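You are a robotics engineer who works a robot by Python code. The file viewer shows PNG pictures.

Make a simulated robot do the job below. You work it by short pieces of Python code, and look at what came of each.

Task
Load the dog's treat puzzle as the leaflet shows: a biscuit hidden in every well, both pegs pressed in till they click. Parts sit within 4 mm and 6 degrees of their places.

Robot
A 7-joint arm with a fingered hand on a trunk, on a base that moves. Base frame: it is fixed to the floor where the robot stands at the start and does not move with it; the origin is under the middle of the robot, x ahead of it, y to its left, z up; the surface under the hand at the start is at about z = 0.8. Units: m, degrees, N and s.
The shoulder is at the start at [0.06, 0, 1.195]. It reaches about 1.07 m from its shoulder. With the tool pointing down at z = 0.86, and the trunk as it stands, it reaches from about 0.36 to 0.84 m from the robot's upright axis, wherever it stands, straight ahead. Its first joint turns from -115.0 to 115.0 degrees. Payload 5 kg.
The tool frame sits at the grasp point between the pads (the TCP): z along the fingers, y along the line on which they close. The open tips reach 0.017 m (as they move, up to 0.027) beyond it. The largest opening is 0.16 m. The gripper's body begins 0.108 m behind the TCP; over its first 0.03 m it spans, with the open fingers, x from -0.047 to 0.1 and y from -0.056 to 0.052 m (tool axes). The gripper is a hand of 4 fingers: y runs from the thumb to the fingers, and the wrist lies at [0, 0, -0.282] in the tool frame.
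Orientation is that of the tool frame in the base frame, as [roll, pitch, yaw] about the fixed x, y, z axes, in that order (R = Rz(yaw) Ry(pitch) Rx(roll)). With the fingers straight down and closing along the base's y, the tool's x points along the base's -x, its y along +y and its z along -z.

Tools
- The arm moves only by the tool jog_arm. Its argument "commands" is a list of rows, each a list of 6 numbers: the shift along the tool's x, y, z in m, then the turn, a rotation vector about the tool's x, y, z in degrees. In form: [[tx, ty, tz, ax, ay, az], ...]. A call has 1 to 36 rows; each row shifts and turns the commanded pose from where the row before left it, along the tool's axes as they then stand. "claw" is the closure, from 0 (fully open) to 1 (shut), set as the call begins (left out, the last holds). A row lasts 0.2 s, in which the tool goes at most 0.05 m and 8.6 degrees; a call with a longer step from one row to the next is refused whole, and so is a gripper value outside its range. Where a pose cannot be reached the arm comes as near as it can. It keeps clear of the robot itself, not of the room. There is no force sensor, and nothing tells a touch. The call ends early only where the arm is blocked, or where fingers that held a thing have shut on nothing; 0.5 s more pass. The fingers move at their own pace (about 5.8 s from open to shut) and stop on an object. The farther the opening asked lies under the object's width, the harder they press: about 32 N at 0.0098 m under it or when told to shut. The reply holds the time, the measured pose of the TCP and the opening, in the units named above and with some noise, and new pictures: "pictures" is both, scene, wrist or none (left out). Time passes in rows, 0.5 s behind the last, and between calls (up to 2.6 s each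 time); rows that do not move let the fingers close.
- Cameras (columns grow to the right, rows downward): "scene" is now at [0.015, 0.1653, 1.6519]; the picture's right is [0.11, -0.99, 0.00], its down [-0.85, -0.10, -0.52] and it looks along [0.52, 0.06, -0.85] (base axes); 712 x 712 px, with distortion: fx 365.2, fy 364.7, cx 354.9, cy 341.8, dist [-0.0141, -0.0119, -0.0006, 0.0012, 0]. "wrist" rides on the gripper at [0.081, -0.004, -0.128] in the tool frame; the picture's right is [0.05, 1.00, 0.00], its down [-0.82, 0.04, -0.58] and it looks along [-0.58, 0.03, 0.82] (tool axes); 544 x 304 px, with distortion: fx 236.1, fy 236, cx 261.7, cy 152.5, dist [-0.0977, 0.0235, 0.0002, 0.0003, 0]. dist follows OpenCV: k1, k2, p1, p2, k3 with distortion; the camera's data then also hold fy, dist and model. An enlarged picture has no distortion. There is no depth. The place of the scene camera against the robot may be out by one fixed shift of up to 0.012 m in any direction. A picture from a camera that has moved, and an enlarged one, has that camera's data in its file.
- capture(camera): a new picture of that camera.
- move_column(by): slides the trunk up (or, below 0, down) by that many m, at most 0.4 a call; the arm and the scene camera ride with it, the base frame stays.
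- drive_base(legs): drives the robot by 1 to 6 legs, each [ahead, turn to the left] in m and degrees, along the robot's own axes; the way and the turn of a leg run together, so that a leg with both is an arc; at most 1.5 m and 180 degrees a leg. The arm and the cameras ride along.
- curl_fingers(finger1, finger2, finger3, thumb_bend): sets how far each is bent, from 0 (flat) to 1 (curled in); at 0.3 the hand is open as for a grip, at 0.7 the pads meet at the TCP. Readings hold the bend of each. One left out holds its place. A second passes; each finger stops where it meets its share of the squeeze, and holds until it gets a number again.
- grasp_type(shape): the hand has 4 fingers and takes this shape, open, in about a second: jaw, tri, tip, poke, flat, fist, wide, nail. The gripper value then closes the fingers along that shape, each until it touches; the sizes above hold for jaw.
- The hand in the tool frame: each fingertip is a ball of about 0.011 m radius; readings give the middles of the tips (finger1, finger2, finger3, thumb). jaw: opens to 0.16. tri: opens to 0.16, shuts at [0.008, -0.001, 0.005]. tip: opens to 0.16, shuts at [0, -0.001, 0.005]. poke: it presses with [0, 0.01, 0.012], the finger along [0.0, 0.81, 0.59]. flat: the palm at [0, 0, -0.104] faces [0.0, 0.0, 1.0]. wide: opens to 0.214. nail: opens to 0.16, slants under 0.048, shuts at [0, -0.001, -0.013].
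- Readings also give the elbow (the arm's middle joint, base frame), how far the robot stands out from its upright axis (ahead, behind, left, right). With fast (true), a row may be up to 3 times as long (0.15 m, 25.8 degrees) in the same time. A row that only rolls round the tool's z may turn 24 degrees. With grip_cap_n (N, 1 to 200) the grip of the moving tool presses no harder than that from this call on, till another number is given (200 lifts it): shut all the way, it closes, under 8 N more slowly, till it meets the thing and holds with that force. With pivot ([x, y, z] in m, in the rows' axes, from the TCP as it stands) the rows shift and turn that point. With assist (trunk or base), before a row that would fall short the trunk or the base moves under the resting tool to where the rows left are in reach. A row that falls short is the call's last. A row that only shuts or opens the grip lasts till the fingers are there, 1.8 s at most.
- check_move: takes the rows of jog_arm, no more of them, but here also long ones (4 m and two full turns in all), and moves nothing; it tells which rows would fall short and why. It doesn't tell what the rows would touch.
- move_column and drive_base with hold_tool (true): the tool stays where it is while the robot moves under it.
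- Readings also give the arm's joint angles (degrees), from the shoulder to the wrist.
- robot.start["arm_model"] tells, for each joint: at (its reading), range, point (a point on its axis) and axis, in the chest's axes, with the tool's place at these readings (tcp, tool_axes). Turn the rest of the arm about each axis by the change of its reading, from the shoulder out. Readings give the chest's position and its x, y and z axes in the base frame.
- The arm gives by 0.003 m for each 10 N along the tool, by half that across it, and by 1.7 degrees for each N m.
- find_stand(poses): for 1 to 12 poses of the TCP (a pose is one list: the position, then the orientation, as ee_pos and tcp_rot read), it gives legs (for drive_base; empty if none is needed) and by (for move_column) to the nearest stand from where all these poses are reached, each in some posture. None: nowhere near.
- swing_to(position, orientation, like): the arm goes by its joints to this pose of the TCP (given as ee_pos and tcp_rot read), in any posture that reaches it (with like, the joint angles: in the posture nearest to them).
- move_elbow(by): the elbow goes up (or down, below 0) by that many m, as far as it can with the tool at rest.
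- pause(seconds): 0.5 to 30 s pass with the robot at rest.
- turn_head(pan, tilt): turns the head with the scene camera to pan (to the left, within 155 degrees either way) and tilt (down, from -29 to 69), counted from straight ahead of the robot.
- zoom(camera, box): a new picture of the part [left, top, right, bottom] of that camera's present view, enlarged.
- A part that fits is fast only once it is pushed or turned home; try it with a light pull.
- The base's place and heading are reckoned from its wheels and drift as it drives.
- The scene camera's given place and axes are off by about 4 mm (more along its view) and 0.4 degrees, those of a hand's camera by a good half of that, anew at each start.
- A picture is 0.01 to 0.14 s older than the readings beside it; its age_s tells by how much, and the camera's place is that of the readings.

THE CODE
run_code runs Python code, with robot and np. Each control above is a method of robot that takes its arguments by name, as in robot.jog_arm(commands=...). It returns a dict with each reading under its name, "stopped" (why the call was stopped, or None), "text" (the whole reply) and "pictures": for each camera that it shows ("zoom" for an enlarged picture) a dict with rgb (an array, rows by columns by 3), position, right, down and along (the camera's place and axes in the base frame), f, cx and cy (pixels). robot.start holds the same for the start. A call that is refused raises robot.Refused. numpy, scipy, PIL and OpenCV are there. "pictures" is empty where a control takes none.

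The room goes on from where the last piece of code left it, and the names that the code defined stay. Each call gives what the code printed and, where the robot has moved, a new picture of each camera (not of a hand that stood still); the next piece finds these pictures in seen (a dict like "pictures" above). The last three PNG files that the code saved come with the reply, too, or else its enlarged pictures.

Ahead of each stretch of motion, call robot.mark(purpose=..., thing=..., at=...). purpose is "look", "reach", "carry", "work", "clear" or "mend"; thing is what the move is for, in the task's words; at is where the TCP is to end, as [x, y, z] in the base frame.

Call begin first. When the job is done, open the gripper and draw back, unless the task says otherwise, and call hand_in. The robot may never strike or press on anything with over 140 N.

Request:
begin()

```text
The code runs in /workdir/runs/start0.
t: 0.0
ee_pos: [0.4648, 0.1972, 1.1317]
tcp_rot: [180.0, 0.0, -180.0]
opening: 0.1603
shape: jaw
bend: [0.3, 0.3, 0.3, 0.3]
fingertips: [[0.0299, 0.0899, 0.0072], [0.0005, 0.0891, 0.0064], [-0.0296, 0.0904, 0.0075], [0.0002, -0.0925, 0.0033]]
joint angles: [-40.2, 7.7, -15.3, 112.4, -17.2, 70.8, -85.7]
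elbow: [0.1388, 0.0496, 1.5697]
trunk travel left (down, up): [-0.804, 0.186]
robot x, y, heading: [-0.0025, -0.0016, 0.0]
stands out: [0.521, 0.302, 0.345, 0.345]
chest position: [0.0002, 0.001, 1.1941]
chest axes: [[1.0, 0.0, 0.0], [0.0, 1.0, -0.0001], [0.0, 0.0001, 1.0]]
head pan, tilt: [6.5, 58.3]
at 0 s; pictures: scene, wrist
```

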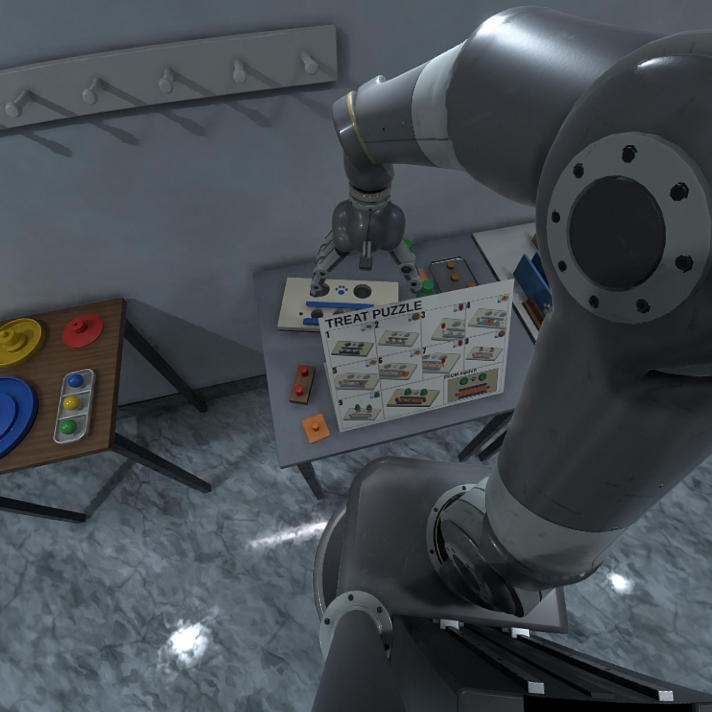

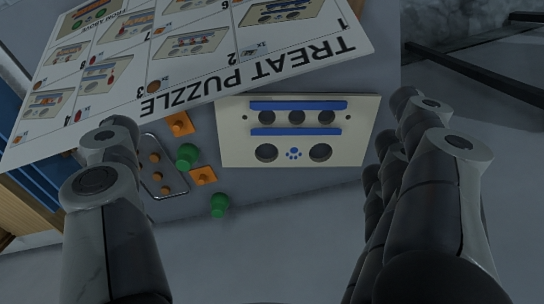

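```python
from PIL import Image
import json
def sv(p,name): Image.fromarray(p['rgb']).save(name)
z=robot.zoom(camera='scene',box=[315,265,525,445]); sv(z['pictures']['zoom'],'a.png'); print(z['pictures']['zoom']['rgb'].shape)
z=robot.zoom(camera='scene',box=[250,230,490,470]); sv(z['pictures']['zoom'],'b.png')
z=robot.zoom(camera='wrist',box=[120,70,400,230]); sv(z['pictures']['zoom'],'c.png')
print({k:v for k,v in robot.start.items() if k not in('pictures','text')})
print({c:{k:v for k,v in p.items() if k!='rgb'} for c,p in robot.start['pictures'].items()})
print({k:v for k,v in z['pictures']['zoom'].items() if k!='rgb'})
```

```text
(712, 712, 3)
{'stopped': None, 't': 0.0, 'ee_pos': [0.4648, 0.1972, 1.1317], 'tcp_rot': [180.0, 0.0, -180.0], 'opening': 0.1603, 'shape': 'jaw', 'bend': [0.3, 0.3, 0.3, 0.3], 'fingertips': [[0.0299, 0.0899, 0.0072], [0.0005, 0.0891, 0.0064], [-0.0296, 0.0904, 0.0075], [0.0002, -0.0925, 0.0033]], 'joint angles': [-40.2, 7.7, -15.3, 112.4, -17.2, 70.8, -85.7], 'elbow': [0.1388, 0.0496, 1.5697], 'trunk travel left (down, up)': [-0.804, 0.186], 'robot x, y, heading': [-0.0025, -0.0016, 0.0], 'stands out': [0.521, 0.302, 0.345, 0.345], 'chest position': [0.0002, 0.001, 1.1941], 'chest axes': [[1.0, 0.0, 0.0], [0.0, 1.0, -0.0001], [0.0, 0.0001, 1.0]], 'head pan, tilt': [6.5, 58.3], 'arm_model': {'at': [-40.25, 7.72, -15.33, 112.37, -17.22, 70.78, -85.68], 'range': [[-112.0, 112.0], [-18.0, 155.0], [-147.0, 147.0], [2.0, 147.0], [-164.0, 164.0], [-164.0, 164.0], [-172.0, 172.0]], 'point': [[0.06, -0.0001, -0.0999], [0.06, -0.0001, 0.0001], [0.0718, 0.0099, 0.1151], [0.1352, 0.0498, 0.3783], [0.2523, 0.1034, 0.3501], [0.4644, 0.1974, 0.2173], [0.4644, 0.1974, 0.1473]], 'axis': [[0.0, 0.0001, -1.0], [-0.6461, 0.7633, 0.0001], [0.1024, 0.0866, 0.991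], [-0.4231, 0.9054, -0.0354], [0.7935, 0.3514, -0.4969], [-0.0652, 0.8635, -0.5001], [0.0001, 0.0001, -1.0]], 'slides': [False, False, False, False, False, False, False], 'tcp': [0.4644, 0.1974, -0.0644], 'tool_axes': [[-1.0, 0.0001, -0.0001], [0.0001, 1.0, 0.0001], [0.0001, 0.0001, -1.0]]}}
{'scene': {'position': array([0.015 , 0.1653, 1.6519]), 'right': array([ 1.124e-01, -9.937e-01,  1.000e-04]), 'down': array([-0.8459, -0.0958, -0.5247]), 'along': array([ 0.5214,  0.0589, -0.8513]), 'f': 365.2, 'cx': 354.9, 'cy': 341.8, 'fy': 364.7, 'dist': array([-0.0141, -0.0119, -0.0006,  0.0012,  0.    ]), 'model': 'radial', 'age_s': 0.028}, 'wrist': {'position': array([0.3843, 0.1933, 1.2587]), 'right': array([-5.170e-02,  9.987e-01, -1.000e-04]), 'down': array([0.8157, 0.0423, 0.577 ]), 'along': array([ 0.5762,  0.0297, -0.8168]), 'f': 236.1, 'cx': 261.7, 'cy': 152.5, 'fy': 236.0, 'dist': array([-0.0977,  0.0235,  0.0002,  0.0003,  0.    ]), 'model': 'radial', 'age_s': 0.016}}
{'position': array([0.3843, 0.1933, 1.2587]), 'right': array([-5.170e-02,  9.987e-01, -1.000e-04]), 'down': array([0.8157, 0.0423, 0.577 ]), 'along': array([ 0.5762,  0.0297, -0.8168]), 'f': 432.6, 'cx': 275.6, 'cy': 158.5, 'age_s': 0.016}
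at 0 s; pictures: a.png, b.png, c.png
```

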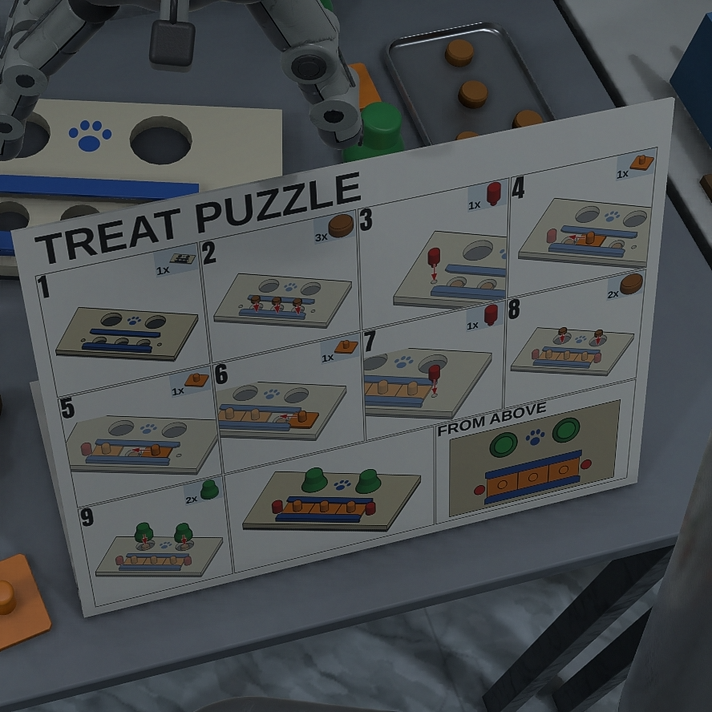

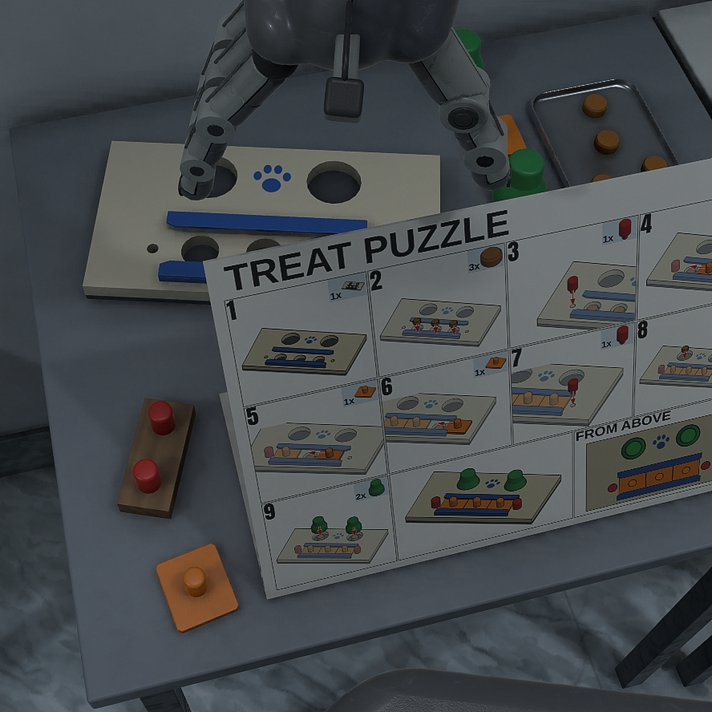

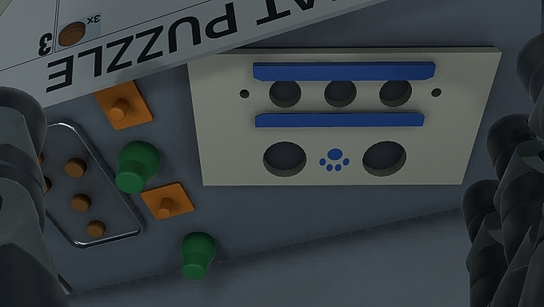

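```python
def zs(cam,box,name,gain=1.6):
    z=robot.zoom(camera=cam,box=box)['pictures']['zoom']
    Image.fromarray(np.clip(z['rgb'].astype(float)*gain,0,255).astype(np.uint8)).save(name)
    return z
zs('scene',[320,310,430,420],'a.png',2)
zs('scene',[410,295,520,405],'b.png',2)
zs('scene',[378,345,498,440],'c.png',2)
```

```text
at 0 s; pictures: a.png, b.png, c.png
```

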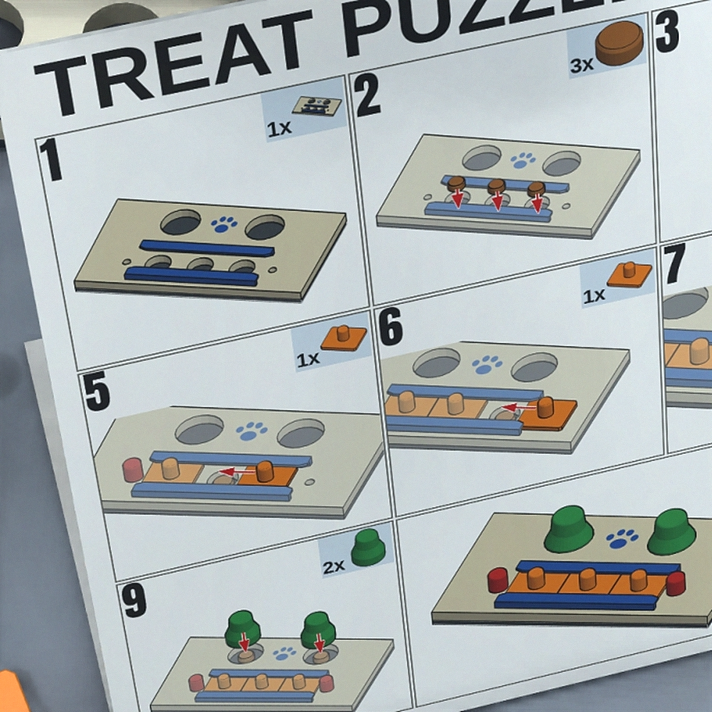

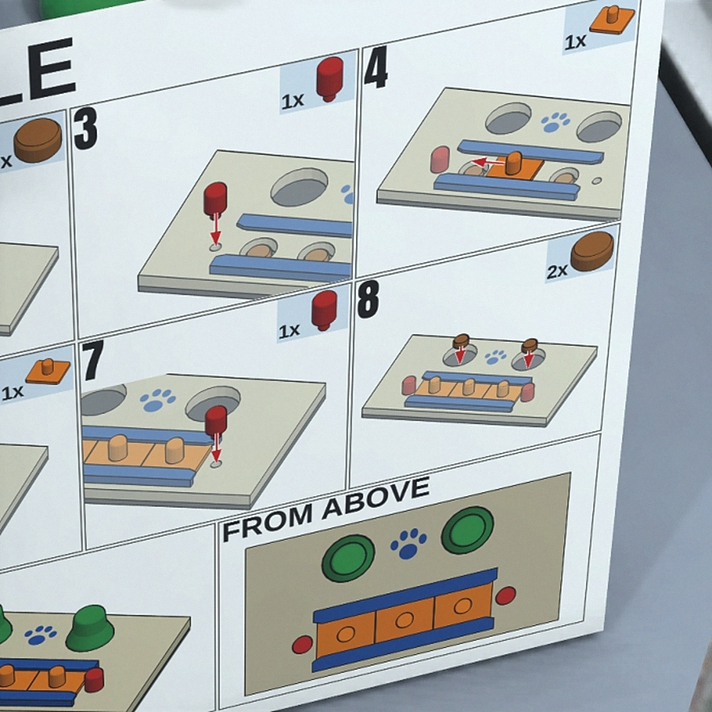

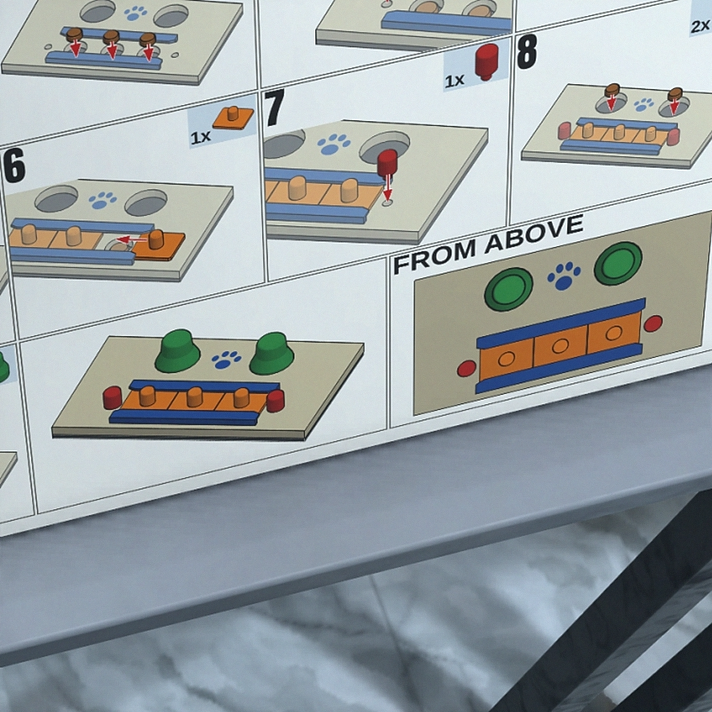

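```python
import cv2
from scipy.spatial.transform import Rotation as Rot
def ray(p,u,v):
    if 'dist' in p and p.get('dist') is not None:
        K=np.array([[p['f'],0,p['cx']],[0,p.get('fy',p['f']),p['cy']],[0,0,1.]])
        x,y=cv2.undistortPointsIter(np.array([[[u,v]]],float),K,np.array(p['dist'],float),None,None,(3,100,1e-9))[0,0]
    else:
        x=(u-p['cx'])/p['f']; y=(v-p['cy'])/p.get('fy',p['f'])
    d=x*np.array(p['right'])+y*np.array(p['down'])+np.array(p['along'])
    return np.array(p['position'],float),d/np.linalg.norm(d)
def onz(p,u,v,z):
    o,d=ray(p,u,v); return o+d*(z-o[2])/d[2]
def proj(p,X):
    X=np.atleast_2d(np.array(X,float))-p['position']
    c=np.stack([X@p['right'],X@p['down'],X@p['along']],1)
    K=np.array([[p['f'],0,p['cx']],[0,p.get('fy',p['f']),p['cy']],[0,0,1.]])
    d=np.array(p['dist'],float) if p.get('dist') is not None else np.zeros(5)
    return cv2.projectPoints(c,np.zeros(3),np.zeros(3),K,d)[0][:,0].squeeze()
def tri(obs):
    A=np.zeros((3,3));b=np.zeros(3);rs=[ray(*o) for o in obs]
    for o,d in rs:
        M=np.eye(3)-np.outer(d,d);A+=M;b+=M@o
    X=np.linalg.solve(A,b)
    return X,[float(np.linalg.norm(np.cross(X-o,d))) for o,d in rs]
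np.set_printoptions(precision=4,suppress=True)
S1=zs('scene',[270,255,370,355],'a.png',2)
S2=zs('scene',[270,355,370,455],'b.png',2)
S3=zs('scene',[385,225,485,325],'c.png',2)
```

```text
at 0 s; pictures: a.png, b.png, c.png
```

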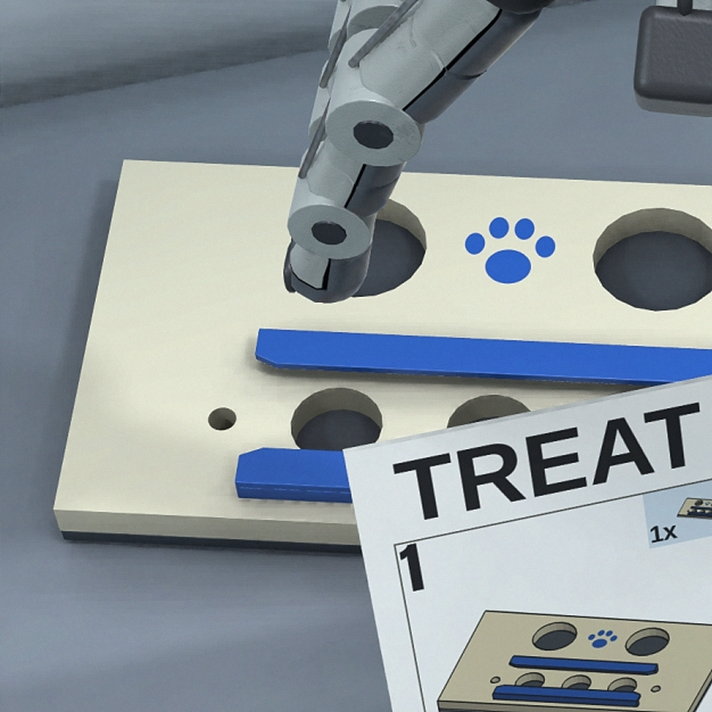

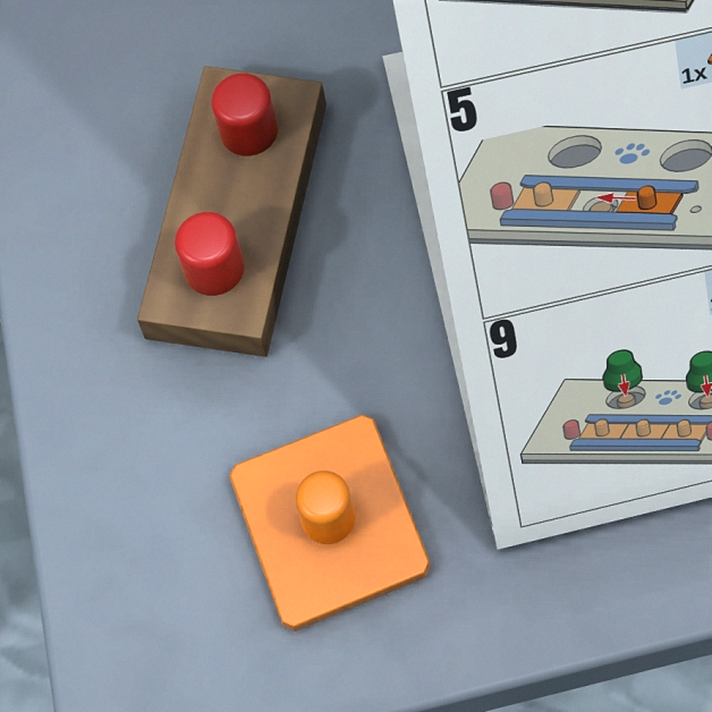

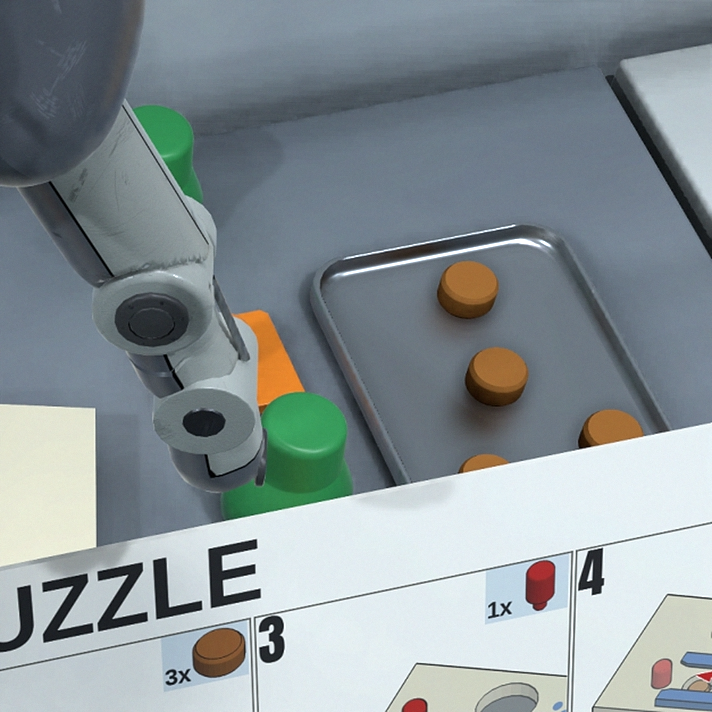

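```python
W1=zs('wrist',[290,90,390,170],'a.png',2)
W2=zs('wrist',[205,90,305,170],'b.png',2)
W3=zs('wrist',[120,105,240,225],'c.png',2)
print(W1['rgb'].shape,W3['rgb'].shape)
```

```text
(307, 544, 3) (307, 544, 3)
at 0 s; pictures: a.png, b.png, c.png
```

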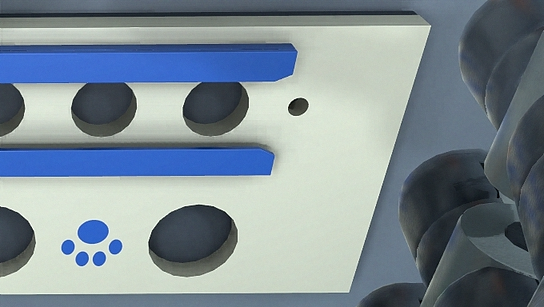

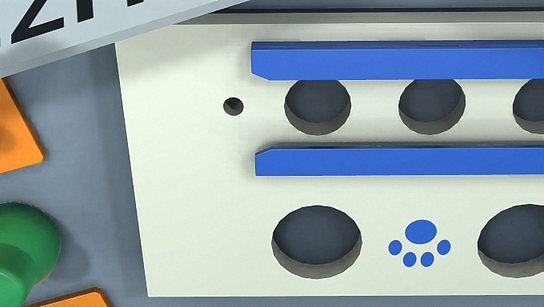

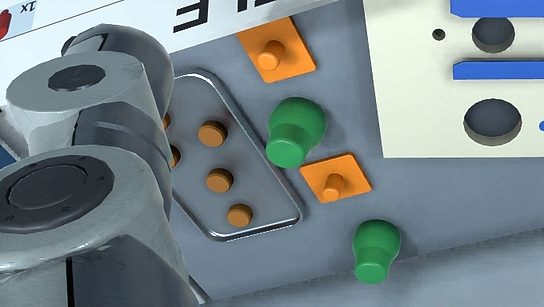

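```python
P0=robot.start['pictures']
pts={
'board far-left':[(S1,124,159),(W1,350,292)],
'board near-left':[(S1,54,509),(W1,431,25)],
'board near-left bottom':[(S1,62,539),(W1,417,11)],
'board far-right':[(S3,95,408),(W2,148,296)],
'hole L':[(S1,222,419),(W1,298.5,106.5)],
'paw':[(S1,508,266),(W1,93.5,231.5)],
'well L':[(S1,336.5,424),(W1,216,107)],
'big R':[(S1,657,259),(W2,317,242)],
'rail far top-left':[(S1,259,329),(W1,271,175)],
'bisc1':[(S3,468,283),(W3,238,217)],
'bisc2':[(S3,497,370),(W3,218,182)],
'cup1 top':[(S3,305,423),(W3,284,154)],
'cup2 top':[(S3,157,131),(W3,371,272)],
'leaf top-left':[(P0['scene'],318.5,318),(P0['wrist'],374.5,51)],
'leaf top-right':[(P0['scene'],514,279),(P0['wrist'],0,170)],
}
for k,o in pts.items():
    print(k,*tri(o))
for k,(p,u,v) in {'leaf bl':(S2,498,548),'leaf back bl':(S2,383,56),'leaf br':(P0['scene'],503.5,394),'tab nl':(P0['scene'],280,466),'tab fl':(P0['scene'],253,271),'tab fr':(P0['scene'],471,234),'slider0':(S2,329,521),'block':(S2,143,338),'block2':(S2,268,356)}.items():
    print(k,onz(p,u,v,0.8))
```

```text
board far-left [0.7113 0.4438 0.8368] [0.001935967105429558, 0.0019359671054296104]
board near-left [0.5398 0.4345 0.8338] [0.001154596503663462, 0.0011545965036634184]
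board near-left bottom [0.5394 0.4351 0.8142] [0.0007138998842277069, 0.0007138998842277046]
board far-right [0.7311 0.1194 0.8349] [0.0016468298562385035, 0.0016468298562387676]
hole L [0.5872 0.3786 0.836 ] [0.001014404558410204, 0.0010144045584101061]
paw [0.6609 0.2761 0.854 ] [0.000698596034691474, 0.0006985960346915409]
well L [0.5881 0.3336 0.8388] [0.0007981010584061091, 0.0007981010584060275]
big R [0.663  0.218  0.8643] [5.442345589550008e-05, 5.442345589555681e-05]
rail far top-left [0.6234 0.3695 0.8474] [0.0009970434169584246, 0.0009970434169583719]
bisc1 [ 0.8329 -0.0392  0.8197] [0.0019202427317351583, 0.0019202427317354207]
bisc2 [ 0.7838 -0.0498  0.8204] [0.0017033384745374757, 0.0017033384745376826]
cup1 top [0.7104 0.0373 0.8609] [0.0011367282445449208, 0.0011367282445449408]
cup2 top [0.9039 0.098  0.8266] [0.0017034462564288286, 0.001703446256428927]
leaf top-left [0.4167 0.2819 1.0712] [0.00016224152600551587, 0.00016224152600542293]
leaf top-right [ 0.5665 -0.1112  1.0632] [0.002085661900394292, 0.002085661900394254]
leaf bl [0.2814 0.2314 0.8   ]
leaf back bl [0.4621 0.2991 0.8   ]
leaf br [ 0.4248 -0.1656  0.8   ]
tab nl [0.1878 0.3561 0.8   ]
tab fl [0.7591 0.5696 0.8   ]
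tab fr [ 1.0036 -0.1151  0.8   ]
slider0 [0.2842 0.2892 0.8   ]
block [0.3417 0.3651 0.8   ]
block2 [0.3401 0.3203 0.8   ]
at 0 s; pictures: none, as the robot has not moved
```

```python
sc=P0['scene']
for k,(u,v,z) in {'wall floor a':(220,392,0),'wall floor b':(130,412,0),'leg foot nl':(320,497,0),'leg top':(303,464,0.77),'leg foot fr':(462,458,0),'base left':(314,570,0.3),'base fl':(345,505,0.3),'plate fl':(365,465,1.0),'plate fr':(490,462,1.0),'plate fl .9':(365,465,0.9)}.items():
    print(k,onz(sc,u,v,z))
zs('scene',[260,400,580,712],'a.png',2)
zs('scene',[200,0,560,360],'b.png',2)
zs('wrist',[0,0,272,152],'c.png',2)
```

```text
wall floor a [0.6637 0.9059 0.    ]
wall floor b [0.5118 1.3067 0.    ]
leg foot nl [0.244  0.3397 0.    ]
leg top [0.2047 0.3099 0.77  ]
leg foot fr [ 0.4755 -0.2622  0.    ]
base left [-0.0143  0.2924  0.3   ]
base fl [0.1868 0.2189 0.3   ]
plate fl [0.1658 0.1647 1.    ]
plate fr [ 0.1951 -0.0519  1.    ]
plate fl .9 [0.189  0.1646 0.9   ]
at 0 s; pictures: a.png, b.png, c.png
```

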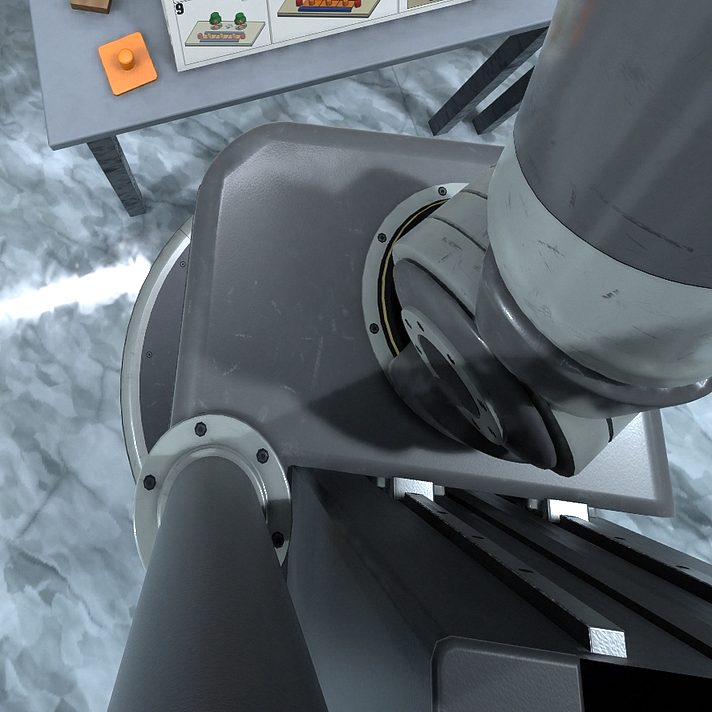

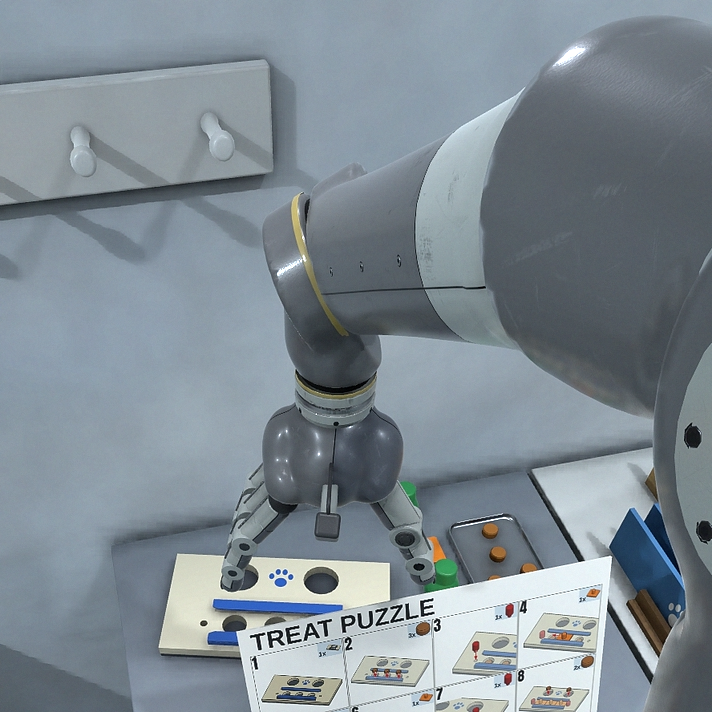

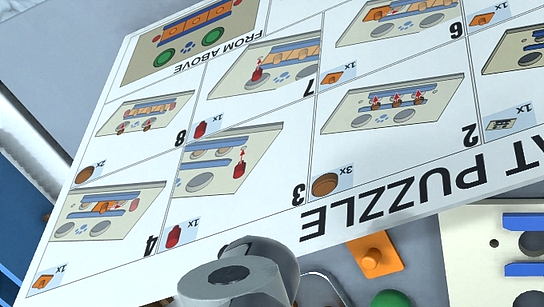

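```python
def Rtool(camdir_deg,lean=0.0):
    # camdir: heading of tool +x (camera side) in base; lean: wrist leans toward camera side
    a=np.radians(camdir_deg); x=np.array([np.cos(a),np.sin(a),0]); z=np.array([0,0,-1.]); y=np.cross(z,x)
    R=np.stack([x,y,z],1)
    return R@Rot.from_euler('y',-lean,degrees=True).as_matrix()
def rpy(R): return Rot.from_matrix(R).as_euler('xyz',degrees=True)
def Rof(e): return Rot.from_euler('xyz',e,degrees=True).as_matrix()
print(Rtool(0,15), rpy(Rtool(180)))
print(onz(S3,157,131,0.86),onz(W3,371,272,0.86),onz(S3,305,423,0.86),onz(W3,284,154,0.86))
poses=[([0.284,0.289,0.82],Rtool(110,10)),([0.41,0.34,0.84],Rtool(110,12)),([0.84,-0.04,0.81],Rtool(0)),([0.84,-0.04,0.92],Rtool(0)),([0.87,0.1,0.85],Rtool(200)),([0.87,0.1,0.95],Rtool(200)),([0.59,0.38,0.85],Rtool(3)),([0.6,0.14,0.85],Rtool(3))]
r=robot.find_stand(poses=[list(p)+list(map(float,rpy(R))) for p,R in poses]); print(r['text'])
```

```text
[[ 0.9659  0.     -0.2588]
 [ 0.     -1.      0.    ]
 [-0.2588  0.     -0.9659]] [180.   0. 180.]
[0.87   0.1015 0.86  ] [0.8617 0.1048 0.86  ] [0.7126 0.0368 0.86  ] [0.7097 0.0375 0.86  ]
legs: [[0.15, 0.0]]
by: 0.0
at 0 s; pictures: scene, wrist
```

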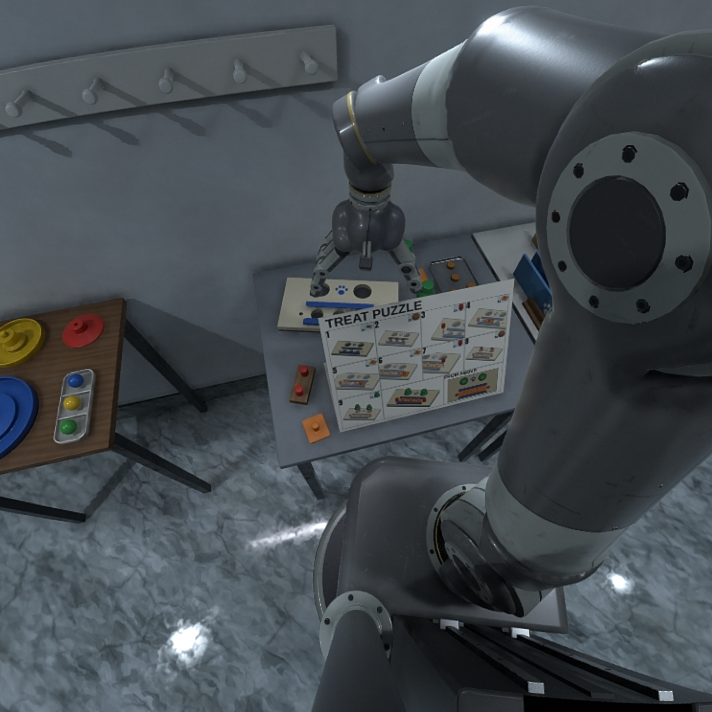

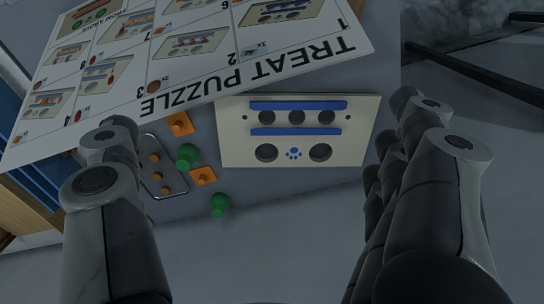

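```python
robot.mark(purpose='reach',thing='biscuit',at=[0.565,0.197,1.13])
r=robot.drive_base(legs=[[0.10,0]])
print(r['text'])
```

```text
t: 1.4
ee_pos: [0.5662, 0.1994, 1.1306]
tcp_rot: [180.0, -0.1, -180.0]
opening: 0.1603
shape: jaw
bend: [0.3, 0.3, 0.3, 0.3]
fingertips: [[0.0299, 0.0899, 0.0072], [0.0005, 0.0891, 0.0064], [-0.0296, 0.0904, 0.0075], [0.0002, -0.0925, 0.0033]]
joint angles: [-40.2, 7.7, -15.3, 112.4, -17.2, 70.8, -85.7]
elbow: [0.2337, 0.0485, 1.5758]
trunk travel left (down, up): [-0.804, 0.186]
robot x, y, heading: [0.1044, -0.0004, 0.2]
stands out: [0.522, 0.302, 0.345, 0.345]
chest position: [0.101, 0.0015, 1.1945]
chest axes: [[1.0, 0.0006, -0.0007], [-0.0006, 1.0, -0.0002], [0.0007, 0.0002, 1.0]]
head pan, tilt: [6.5, 58.3]
at 1 s; pictures: scene, wrist
```

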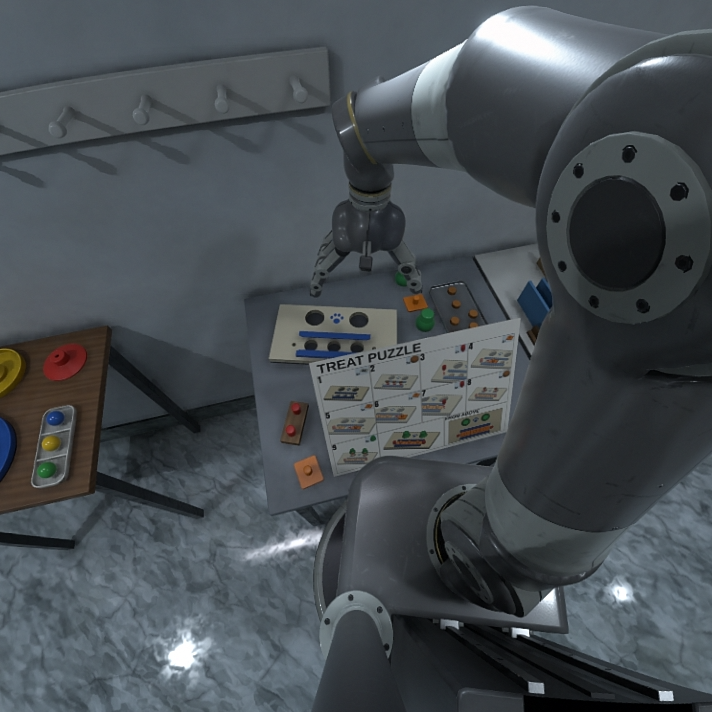

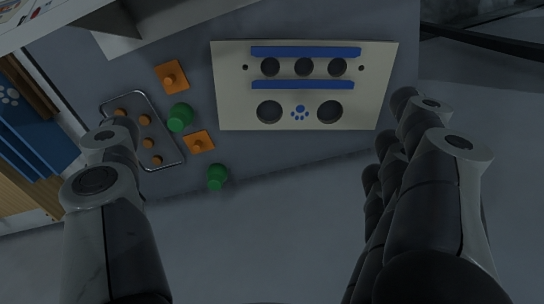

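```python
import time
LAST=r
def mosaic(cam,box,scale=None,tile=None):
    # undistorted high-res picture of box (raw px) stitched from zooms
    base=robot.start['pictures'][cam]
    tw,th=tile or ((136,76) if cam=='wrist' else (118,118))
    scale=scale or (4 if cam=='wrist' else 6)
    nx=max(1,int(np.ceil((box[2]-box[0]-tw)/(tw*0.88)))+1); ny=max(1,int(np.ceil((box[3]-box[1]-th)/(th*0.85)))+1)
    zsx=[]
    for y in np.linspace(box[1],max(box[1],box[3]-th),ny):
        for x in np.linspace(box[0],max(box[0],box[2]-tw),nx):
            zsx.append(robot.zoom(camera=cam,box=[int(round(x)),int(round(y)),int(round(x))+tw,int(round(y))+th])['pictures']['zoom'])
    F=base['f']*scale
    ex=np.array([[(0-z['cx'])/z['f'],(0-z['cy'])/z['f'],(z['rgb'].shape[1]-1-z['cx'])/z['f'],(z['rgb'].shape[0]-1-z['cy'])/z['f']] for z in zsx])
    x0,y0=ex[:,:2].min(0); x1,y1=ex[:,2:].max(0)
    W,H=int((x1-x0)*F),int((y1-y0)*F); cx,cy=-x0*F,-y0*F
    acc=np.zeros((H,W,3),np.float32); wt=np.zeros((H,W),np.float32)
    for z in zsx:
        s=F/z['f']; M=np.array([[s,0,cx-s*z['cx']],[0,s,cy-s*z['cy']]])
        m=cv2.warpAffine(np.ones(z['rgb'].shape[:2],np.float32),M,(W,H))>0.999
        acc+=cv2.warpAffine(z['rgb'].astype(np.float32),M,(W,H),flags=cv2.INTER_LINEAR)*m[...,None]; wt+=m
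    out={k:np.mean([z[k] for z in zsx],0) for k in('position','right','down','along')}
    out.update(rgb=(acc/np.maximum(wt,1)[...,None]).astype(np.uint8),f=F,cx=cx,cy=cy,cam=cam,spread=np.ptp([z['position'] for z in zsx],axis=0),aspread=np.ptp([z['along'] for z in zsx],axis=0))
    return out
def show(p,name,gain=2.0,crop=None,up=1):
    im=np.clip(p['rgb'].astype(float)*gain,0,255).astype(np.uint8)
    if crop is not None: im=im[crop[1]:crop[3],crop[0]:crop[2]]
    if up!=1: im=cv2.resize(im,None,fx=up,fy=up,interpolation=cv2.INTER_CUBIC if up>1 else cv2.INTER_AREA)
    Image.fromarray(im).save(name); print(name,im.shape)
t0=time.time()
V={}
V['s1']=mosaic('scene',[260,262,490,380]); show(V['s1'],'a.png')
V['s1b']=mosaic('scene',[250,385,368,503]); show(V['s1b'],'b.png')
V['w1']=mosaic('wrist',[85,25,410,200]); show(V['w1'],'c.png')
print(time.time()-t0,[(k,v['position'],v['spread'],v['aspread']) for k,v in V.items()])
```

```text
a.png (708, 1382, 3)
b.png (714, 714, 3)
c.png (755, 1406, 3)
11.822248220443726 [('s1', array([0.1167, 0.1663, 1.6518]), array([0., 0., 0.]), array([0., 0., 0.])), ('s1b', array([0.1167, 0.1663, 1.6518]), array([0., 0., 0.]), array([0., 0., 0.])), ('w1', array([0.4854, 0.1943, 1.2593]), array([0., 0., 0.]), array([0., 0., 0.]))]
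at 1 s; pictures: a.png, b.png, c.png
```

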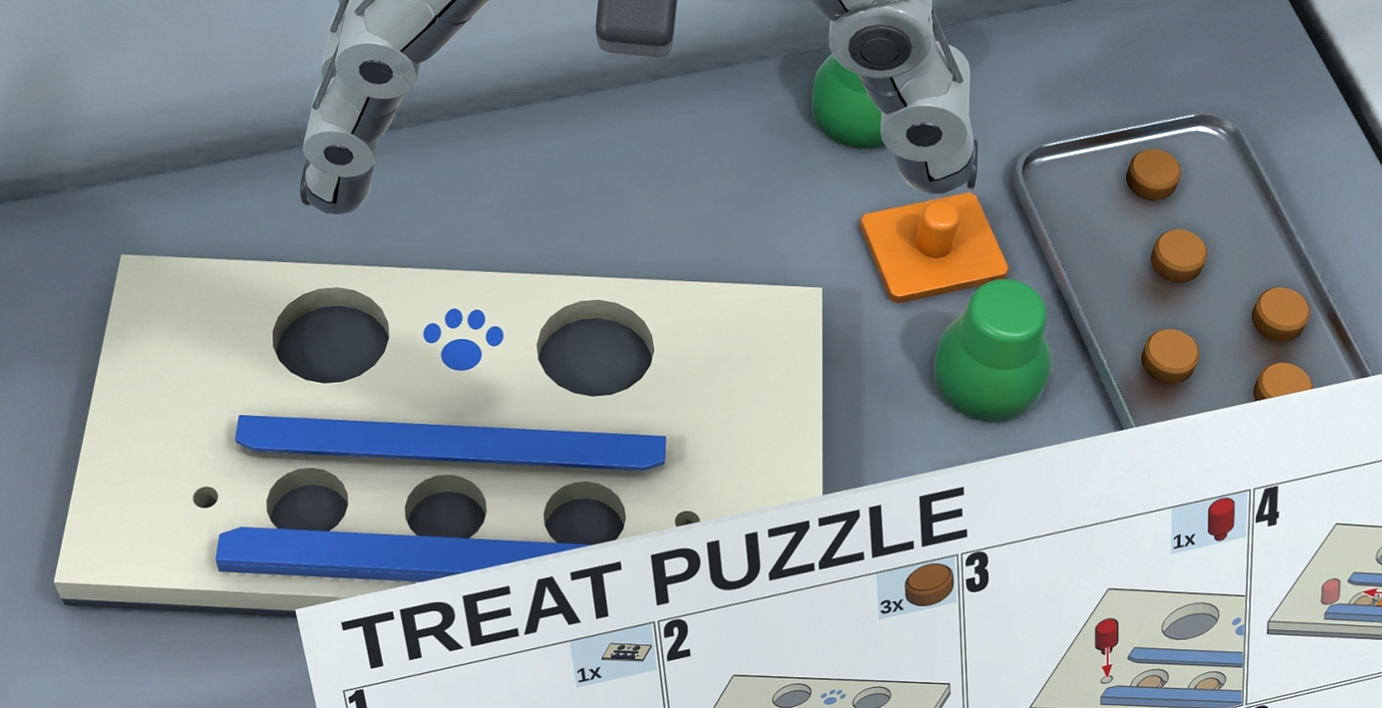

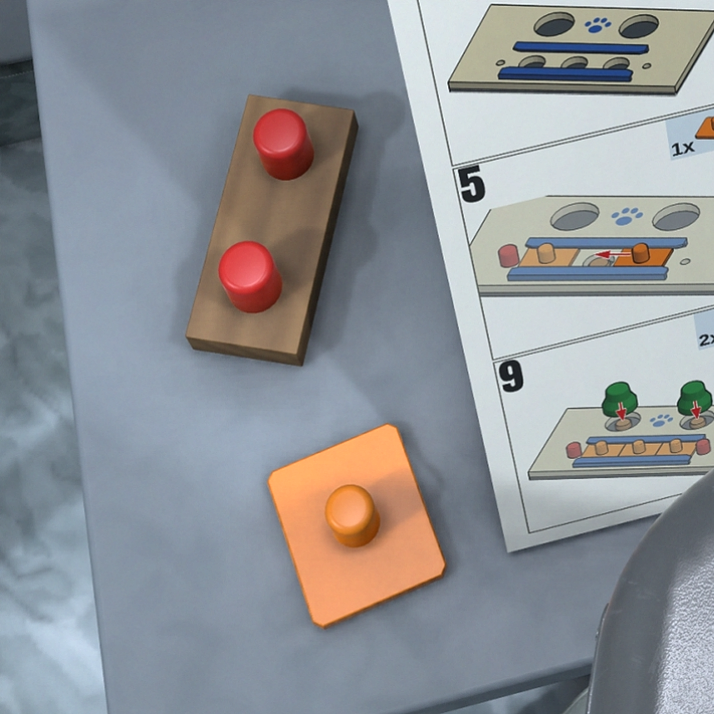

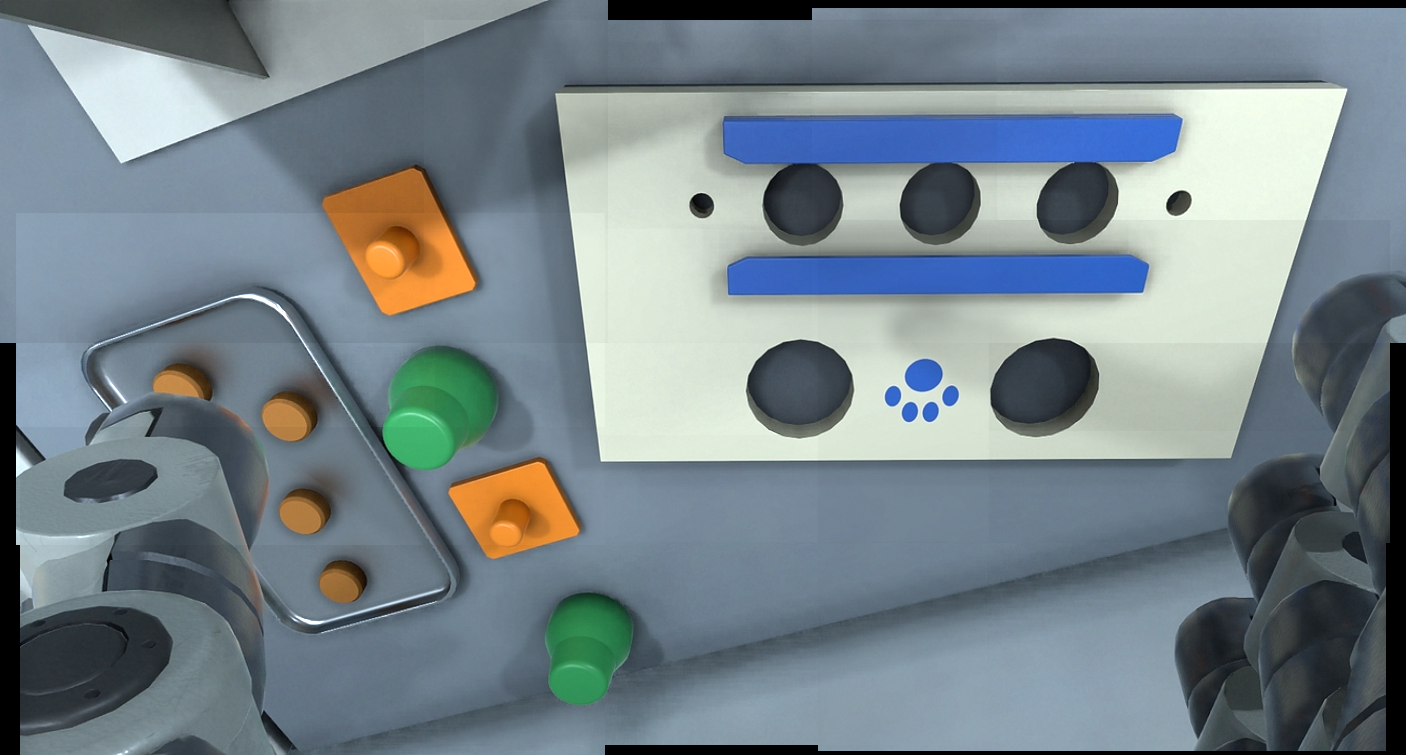

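```python
s1,s1b,w1=V['s1'],V['s1b'],V['w1']
OB={
'bFL':[(W1,350,292),(w1,1231,457.5),(s1,121,254.5)],
'bNL':[(W1,431,25),(w1,1347,88.5),(s1,54.5,582)],
'bFR':[(W2,148,296),(w1,601,461),(s1,822,288)],
'bNR':[(w1,555.5,93.5)],
'hL':[(W1,298.5,106.5),(w1,1179,202.5),(s1,205,497)],
'hR':[(W2,233.5,106.5),(w1,701.5,205.5)],
'paw':[(W1,93.5,231.5),(w1,924,375),(s1,461.5,354.5)],
'bis1':[(W3,238,217),(w1,340.5,584),(s1,1154.5,169)],
'bis2':[(W3,218,182),(w1,302,514),(s1,1180,250)],
'bis3':[(W3,211,135),(w1,287,418),(s1,1171,351)],
'cup1':[(W3,284,154),(w1,419,437),(s1,1008,310)],
'cup2':[(W3,371,272),(w1,578,682)],
'k2':[(w1,506,532),(s1,939,213)],
'k1':[(W3,267,62),(w1,386,260)],
}
for k,o in OB.items():
    if len(o)>1: print(k,*tri(o[:2]),*tri(o))
print('pegs',tri([(S2,241,98),(s1b,280,134)]),tri([(S2,206,238),(s1b,246,267)]),tri([(S2,323,495),(s1b,349,509)]))
zb=0.828
for k,uv in dict(bFL=(1231,457.5),bNL=(1347,88.5),bFR=(601,461),bNR=(555.5,93.5),hL=(1179,202.5),hR=(701.5,205.5),w1=(1077.5,202),w2=(940,203),w3=(803,204),w3l=(843,204),w3r=(763,204),BL=(1044.5,387),BR=(800,388.5),BRl=(854,388),BRr=(746,388)).items(): print(k,onz(w1,*uv,zb))
print('bis',[onz(s1,*uv,0.82) for uv in[(1154.5,169),(1180,250),(1171,351),(1283,308),(1285,383)]])
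print([onz(w1,*uv,0.82) for uv in[(340.5,584),(302,514),(287,418),(179,388)]])
print('leaf', onz(w1,121,163,0.81),onz(w1,268,78,0.81))
```

```text
bFL [0.7165 0.4487 0.8273] [0.0005304292761179114, 0.0005304292761179815] [0.7146 0.4463 0.8323] [0.001784479599977568, 0.0006086993485996926, 0.0022791556708786783]
bNL [0.5413 0.4376 0.8276] [0.000567530046663544, 0.0005675300466636107] [0.5408 0.4357 0.832 ] [0.00150128456152169, 9.654635685719646e-05, 0.0015466571204612444]
bFR [0.7407 0.1183 0.8205] [0.0005708575009530032, 0.0005708575009529696] [0.7383 0.1191 0.8254] [0.0013013177154419322, 0.0007393004393529013, 0.0015687530126403833]
hL [0.5903 0.3818 0.828 ] [0.0005657149379793271, 0.0005657149379793538] [0.5893 0.3802 0.8328] [0.001532725418038474, 0.00011222070241422304, 0.0015735435596961546]
hR [0.6038 0.1705 0.8259] [0.0003458894470671464, 0.0003458894470670717] [0.6038 0.1705 0.8259] [0.0003458894470671464, 0.0003458894470670717]
paw [0.6796 0.2817 0.8259] [0.0005486037857650525, 0.0005486037857651023] [0.676  0.2802 0.8339] [0.00165038681027516, 0.00046177862305540966, 0.0015120404561618065]
bis1 [ 0.8416 -0.0439  0.8081] [0.0007265372443267377, 0.0007265372443267556] [ 0.8364 -0.0402  0.8154] [0.0017425785268174402, 0.0008550250886800604, 0.002006082384088806]
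bis2 [ 0.7913 -0.0547  0.8092] [0.0005119140540736289, 0.0005119140540737287] [ 0.7862 -0.0504  0.8172] [0.0016401518919540725, 0.0006354455026566316, 0.0017911038668838946]
bis3 [ 0.7286 -0.0472  0.8122] [0.0005923424834493637, 0.0005923424834493722] [ 0.725  -0.0436  0.8192] [0.001488711126699849, 0.000793995426280353, 0.001622497564280732]
cup1 [0.7097 0.0384 0.8596] [0.0010397837207303266, 0.0010397837207304819] [0.71   0.0384 0.8602] [0.0009738540895707755, 0.0013405066658120327, 0.0010753608169600452]
cup2 [0.8756 0.1026 0.8483] [0.00040277502862631634, 0.00040277502862629775] [0.8756 0.1026 0.8483] [0.00040277502862631634, 0.00040277502862629775]
k2 [0.7777 0.0684 0.8399] [0.0015324554341512614, 0.0015324554341514815] [0.7777 0.0684 0.8399] [0.0015324554341512614, 0.0015324554341514815]
k1 [0.6351 0.0263 0.8293] [0.0008576461291378165, 0.0008576461291378538] [0.6351 0.0263 0.8293] [0.0008576461291378165, 0.0008576461291378538]
pegs (array([0.4133, 0.3378, 0.8512]), [0.0003002738544826126, 0.00030027385448253734]) (array([0.361 , 0.3404, 0.8484]), [0.00048152502582407216, 0.00048152502582400554]) (array([0.282 , 0.2884, 0.8332]), [0.0005792775429225579, 0.0005792775429227028])
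bFL [0.7163 0.4489 0.828 ]
bNL [0.5413 0.438  0.828 ]
bFR [0.7363 0.1202 0.828 ]
bNR [0.5612 0.1096 0.828 ]
hL [0.5904 0.3824 0.828 ]
hR [0.6032 0.171  0.828 ]
w1 [0.5926 0.3374 0.828 ]
w2 [0.5964 0.2766 0.828 ]
w3 [0.6001 0.2159 0.828 ]
w3l [0.5992 0.2337 0.828 ]
w3r [0.6011 0.1982 0.828 ]
BL [0.6819 0.3427 0.828 ]
BR [0.6893 0.2212 0.828 ]
BRl [0.6876 0.248  0.828 ]
BRr [0.6905 0.1943 0.828 ]
bis [array([ 0.8349, -0.0388,  0.82  ]), array([ 0.7862, -0.0496,  0.82  ]), array([ 0.7265, -0.0436,  0.82  ]), array([ 0.7572, -0.0964,  0.82  ]), array([ 0.7143, -0.0949,  0.82  ])]
[array([ 0.832 , -0.0369,  0.82  ]), array([ 0.7838, -0.0481,  0.82  ]), array([ 0.7242, -0.0423,  0.82  ]), array([ 0.71  , -0.0929,  0.82  ])]
leaf [ 0.6038 -0.0919  0.81  ] [ 0.565  -0.0169  0.81  ]
at 1 s; pictures: none, as the robot has not moved
```

```python
from scipy.spatial.transform import Slerp
from scipy.ndimage import gaussian_filter1d
NV=np.array([0.940,0.341,0]); TV=np.array([-0.341,0.940,0])
def hand_spheres(shape='tip',opening=0.05):
    S=[]
    for x in(-0.025,0.025):
        for y in(-0.032,0.032):
            for z in(-0.125,-0.15,-0.17): S.append((x,y,z,0.027))
    for z in np.arange(-0.2,-0.33,-0.02): S.append((0,0,z,0.05))
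    S+= [(0.085,0,-0.135,0.022),(0.06,0,-0.14,0.015)]
    h=opening/2+0.011
    for sg in(1,-1):
        for (y,z) in[(0.045,-0.1),(0.04+h*0.4,-0.06),(0.02+h*0.8,-0.025),(h,0.005)]: S.append((0,sg*y,z,0.012))
    for x in(-0.03,0.03):
        pts=[(0.045,-0.1),(0.075,-0.075),(0.1,-0.045),(0.124,-0.015)] if shape in('tip','nail') else [(0.045,-0.1),(0.04+h*0.4,-0.06),(0.02+h*0.8,-0.025),(h,0.005)]
        for y,z in pts: S.append((x,y,z,0.015))
    return np.array(S)
def segd(p,a,b):
    a=np.array(a);b=np.array(b);t=np.clip(((p-a)@(b-a))/((b-a)@(b-a)),0,1); return np.linalg.norm(p-a-t[:,None]*(b-a),axis=1)
def leafd(P):
    q=np.stack([P@NV,P[:,2]],1); A,B,C=(0.343,0.8),(0.492,1.072),(0.535,0.8)
    d=np.minimum(segd(q,A,B),segd(q,B,C))
    ins=(q[:,1]<0.8+(q[:,0]-0.343)*0.272/0.149)&(q[:,1]<0.8+(0.535-q[:,0])*0.272/0.043)
    d=np.where(ins,0,d); t=P@TV; dt=np.maximum(0,np.maximum(t-0.125,-0.303-t))
    return np.hypot(d,dt)
CYL={'cup1':(0.711,0.038,0.028,0.86),'cup2':(0.868,0.103,0.028,0.86)}
def clear(path,shape='tip',opening=0.05):
    S=hand_spheres(shape,opening); out={}
    for p,R in path:
        P=p+S[:,:3]@R.T
        ds={'leaf':leafd(P),'wall':0.92-P@NV}
        for k,(x,y,rr,top) in CYL.items(): ds[k]=np.hypot(np.maximum(0,np.hypot(P[:,0]-x,P[:,1]-y)-rr),np.maximum(0,P[:,2]-top))
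        for k,d in ds.items(): out[k]=min(out.get(k,9),round(float((d-S[:,3]).min()),3))
    return out
CMD=[np.array([0.5662,0.1984,1.1312]),Rtool(180)]; CPAR=[180.,0.]
def plan(wps,vmax=0.04,wmax=8.0,blend=0.03,acc=0.4,start=None):
    # wps: (x,y,z,camdir,lean); smooth path through them from the commanded pose
    st=np.r_[CMD[0],CPAR] if start is None else np.array(start,float)
    Q=np.array([st]+[list(w) for w in wps],float)
    def cost(d): return np.maximum(np.linalg.norm(d[:,:3],axis=1)/vmax,np.hypot(d[:,3],d[:,4])/wmax)
    s=np.r_[0,np.cumsum(cost(np.diff(Q,axis=0))+1e-9)]
    N=1500; ss=np.linspace(0,s[-1],N); D=np.stack([np.interp(ss,s,Q[:,i]) for i in range(5)],1)
    if len(wps)>1 and blend>0:
        sg=blend/vmax/2/(s[-1]/N); pad=int(4*sg)+1
        D=gaussian_filter1d(np.pad(D,((pad,pad),(0,0)),mode='edge'),sg,axis=0,mode='nearest'); D[0]=Q[0];D[-1]=Q[-1]
    s=np.r_[0,np.cumsum(cost(np.diff(D,axis=0))+1e-12)]; L=s[-1]
    n=1
    while True:
        v=np.array([min(1,acc*(i+1),acc*0.75*(n-i)) for i in range(n)])
        if v.sum()>=L: break
        n+=1
    u=np.cumsum(v)/v.sum()*L
    return np.stack([np.interp(u,s,D[:,i]) for i in range(5)],1)
def poses_of(Q): return [(q[:3],Rtool(q[3],q[4])) for q in Q]
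def rows_of(Q):
    p,R=CMD; rows=[]
    for p2,R2 in poses_of(Q):
        rows.append([float(v) for v in np.r_[R.T@(p2-p),Rot.from_matrix(R.T@R2).as_rotvec(degrees=True)]]); p,R=p2,R2
    return rows
w0=robot.start['pictures']['wrist']
RTC=Rtool(180).T@np.stack([w0['right'],w0['down'],w0['along']],1); U,_,Vt=np.linalg.svd(RTC); RTC=U@Vt
PTC=np.array([0.081,-0.004,-0.128])
def tcp_from_cam(p):
    Rc=np.stack([p['right'],p['down'],p['along']],1); U,_,Vt=np.linalg.svd(Rc); R=U@Vt@RTC.T
    return p['position']-R@PTC,R
LOG=[]
def status(r):
    global LAST; LAST=r
    c=robot.capture(camera='wrist')['pictures']['wrist']; p,R=tcp_from_cam(c)
    LOG.append((CMD[0].copy(),CMD[1].copy(),np.array(r['ee_pos']),Rof(r['tcp_rot']),p,R))
    print('t',r['t'],'stop',r['stopped'],'cmd',CMD[0],CPAR,'| ee-cmd mm',np.round((np.array(r['ee_pos'])-CMD[0])*1e3,1),'cam-cmd',np.round((p-CMD[0])*1e3,1),'rot',np.round(Rot.from_matrix(R@CMD[1].T).as_rotvec(degrees=True),2))
    print('   open',r['opening'],'tips',r['fingertips'],'q',r['joint angles'],'elbow',r['elbow'],'chest z',r['chest position'][2])
def go(wps,claw=None,cap=None,hold=0,dry=False,shape='tip',**kw):
    global CMD,CPAR
    Q=plan(wps,**kw); rows=rows_of(Q); print(len(rows),'rows; clear',clear(poses_of(Q),shape))
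    if dry:
        print(robot.check_move(commands=rows[:36])['text'][:600]); return
    rows+= [[0.]*6]*hold; Q=np.vstack([Q]+[Q[-1:]]*hold)
    for i in range(0,len(rows),36):
        a=dict(commands=rows[i:i+36])
        if claw is not None and i==0: a['claw']=float(claw)
        if cap is not None and i==0: a['grip_cap_n']=cap
        r=robot.jog_arm(**a); q=Q[min(i+35,len(Q)-1)]
        CMD=[q[:3].copy(),Rtool(q[3],q[4])]; CPAR=[round(float(q[3]),3),round(float(q[4]),3)]
        if r['stopped']: print(r['text']); break
    status(r); return r
go([(0.68,0.10,1.10,100,0),(0.80,-0.03,0.99,15,0),(0.82,-0.04,0.92,3,0)],dry=True)
print(onz(LAST['pictures']['scene'],519,297,0.8),onz(LAST['pictures']['scene'],519,297,0.9))
```

```text
25 rows; clear {'leaf': 0.098, 'wall': 0.06, 'cup1': 0.091, 'cup2': 0.094}
every row is in reach
fingertips at the last pose, as now bent (base frame): [[0.854, -0.128, 0.912], [0.824, -0.129, 0.912], [0.794, -0.131, 0.912], [0.814, 0.052, 0.915]]
[ 0.8482 -0.2409  0.8   ] [ 0.7623 -0.1931  0.9   ]
at 1 s; pictures: scene, wrist
```

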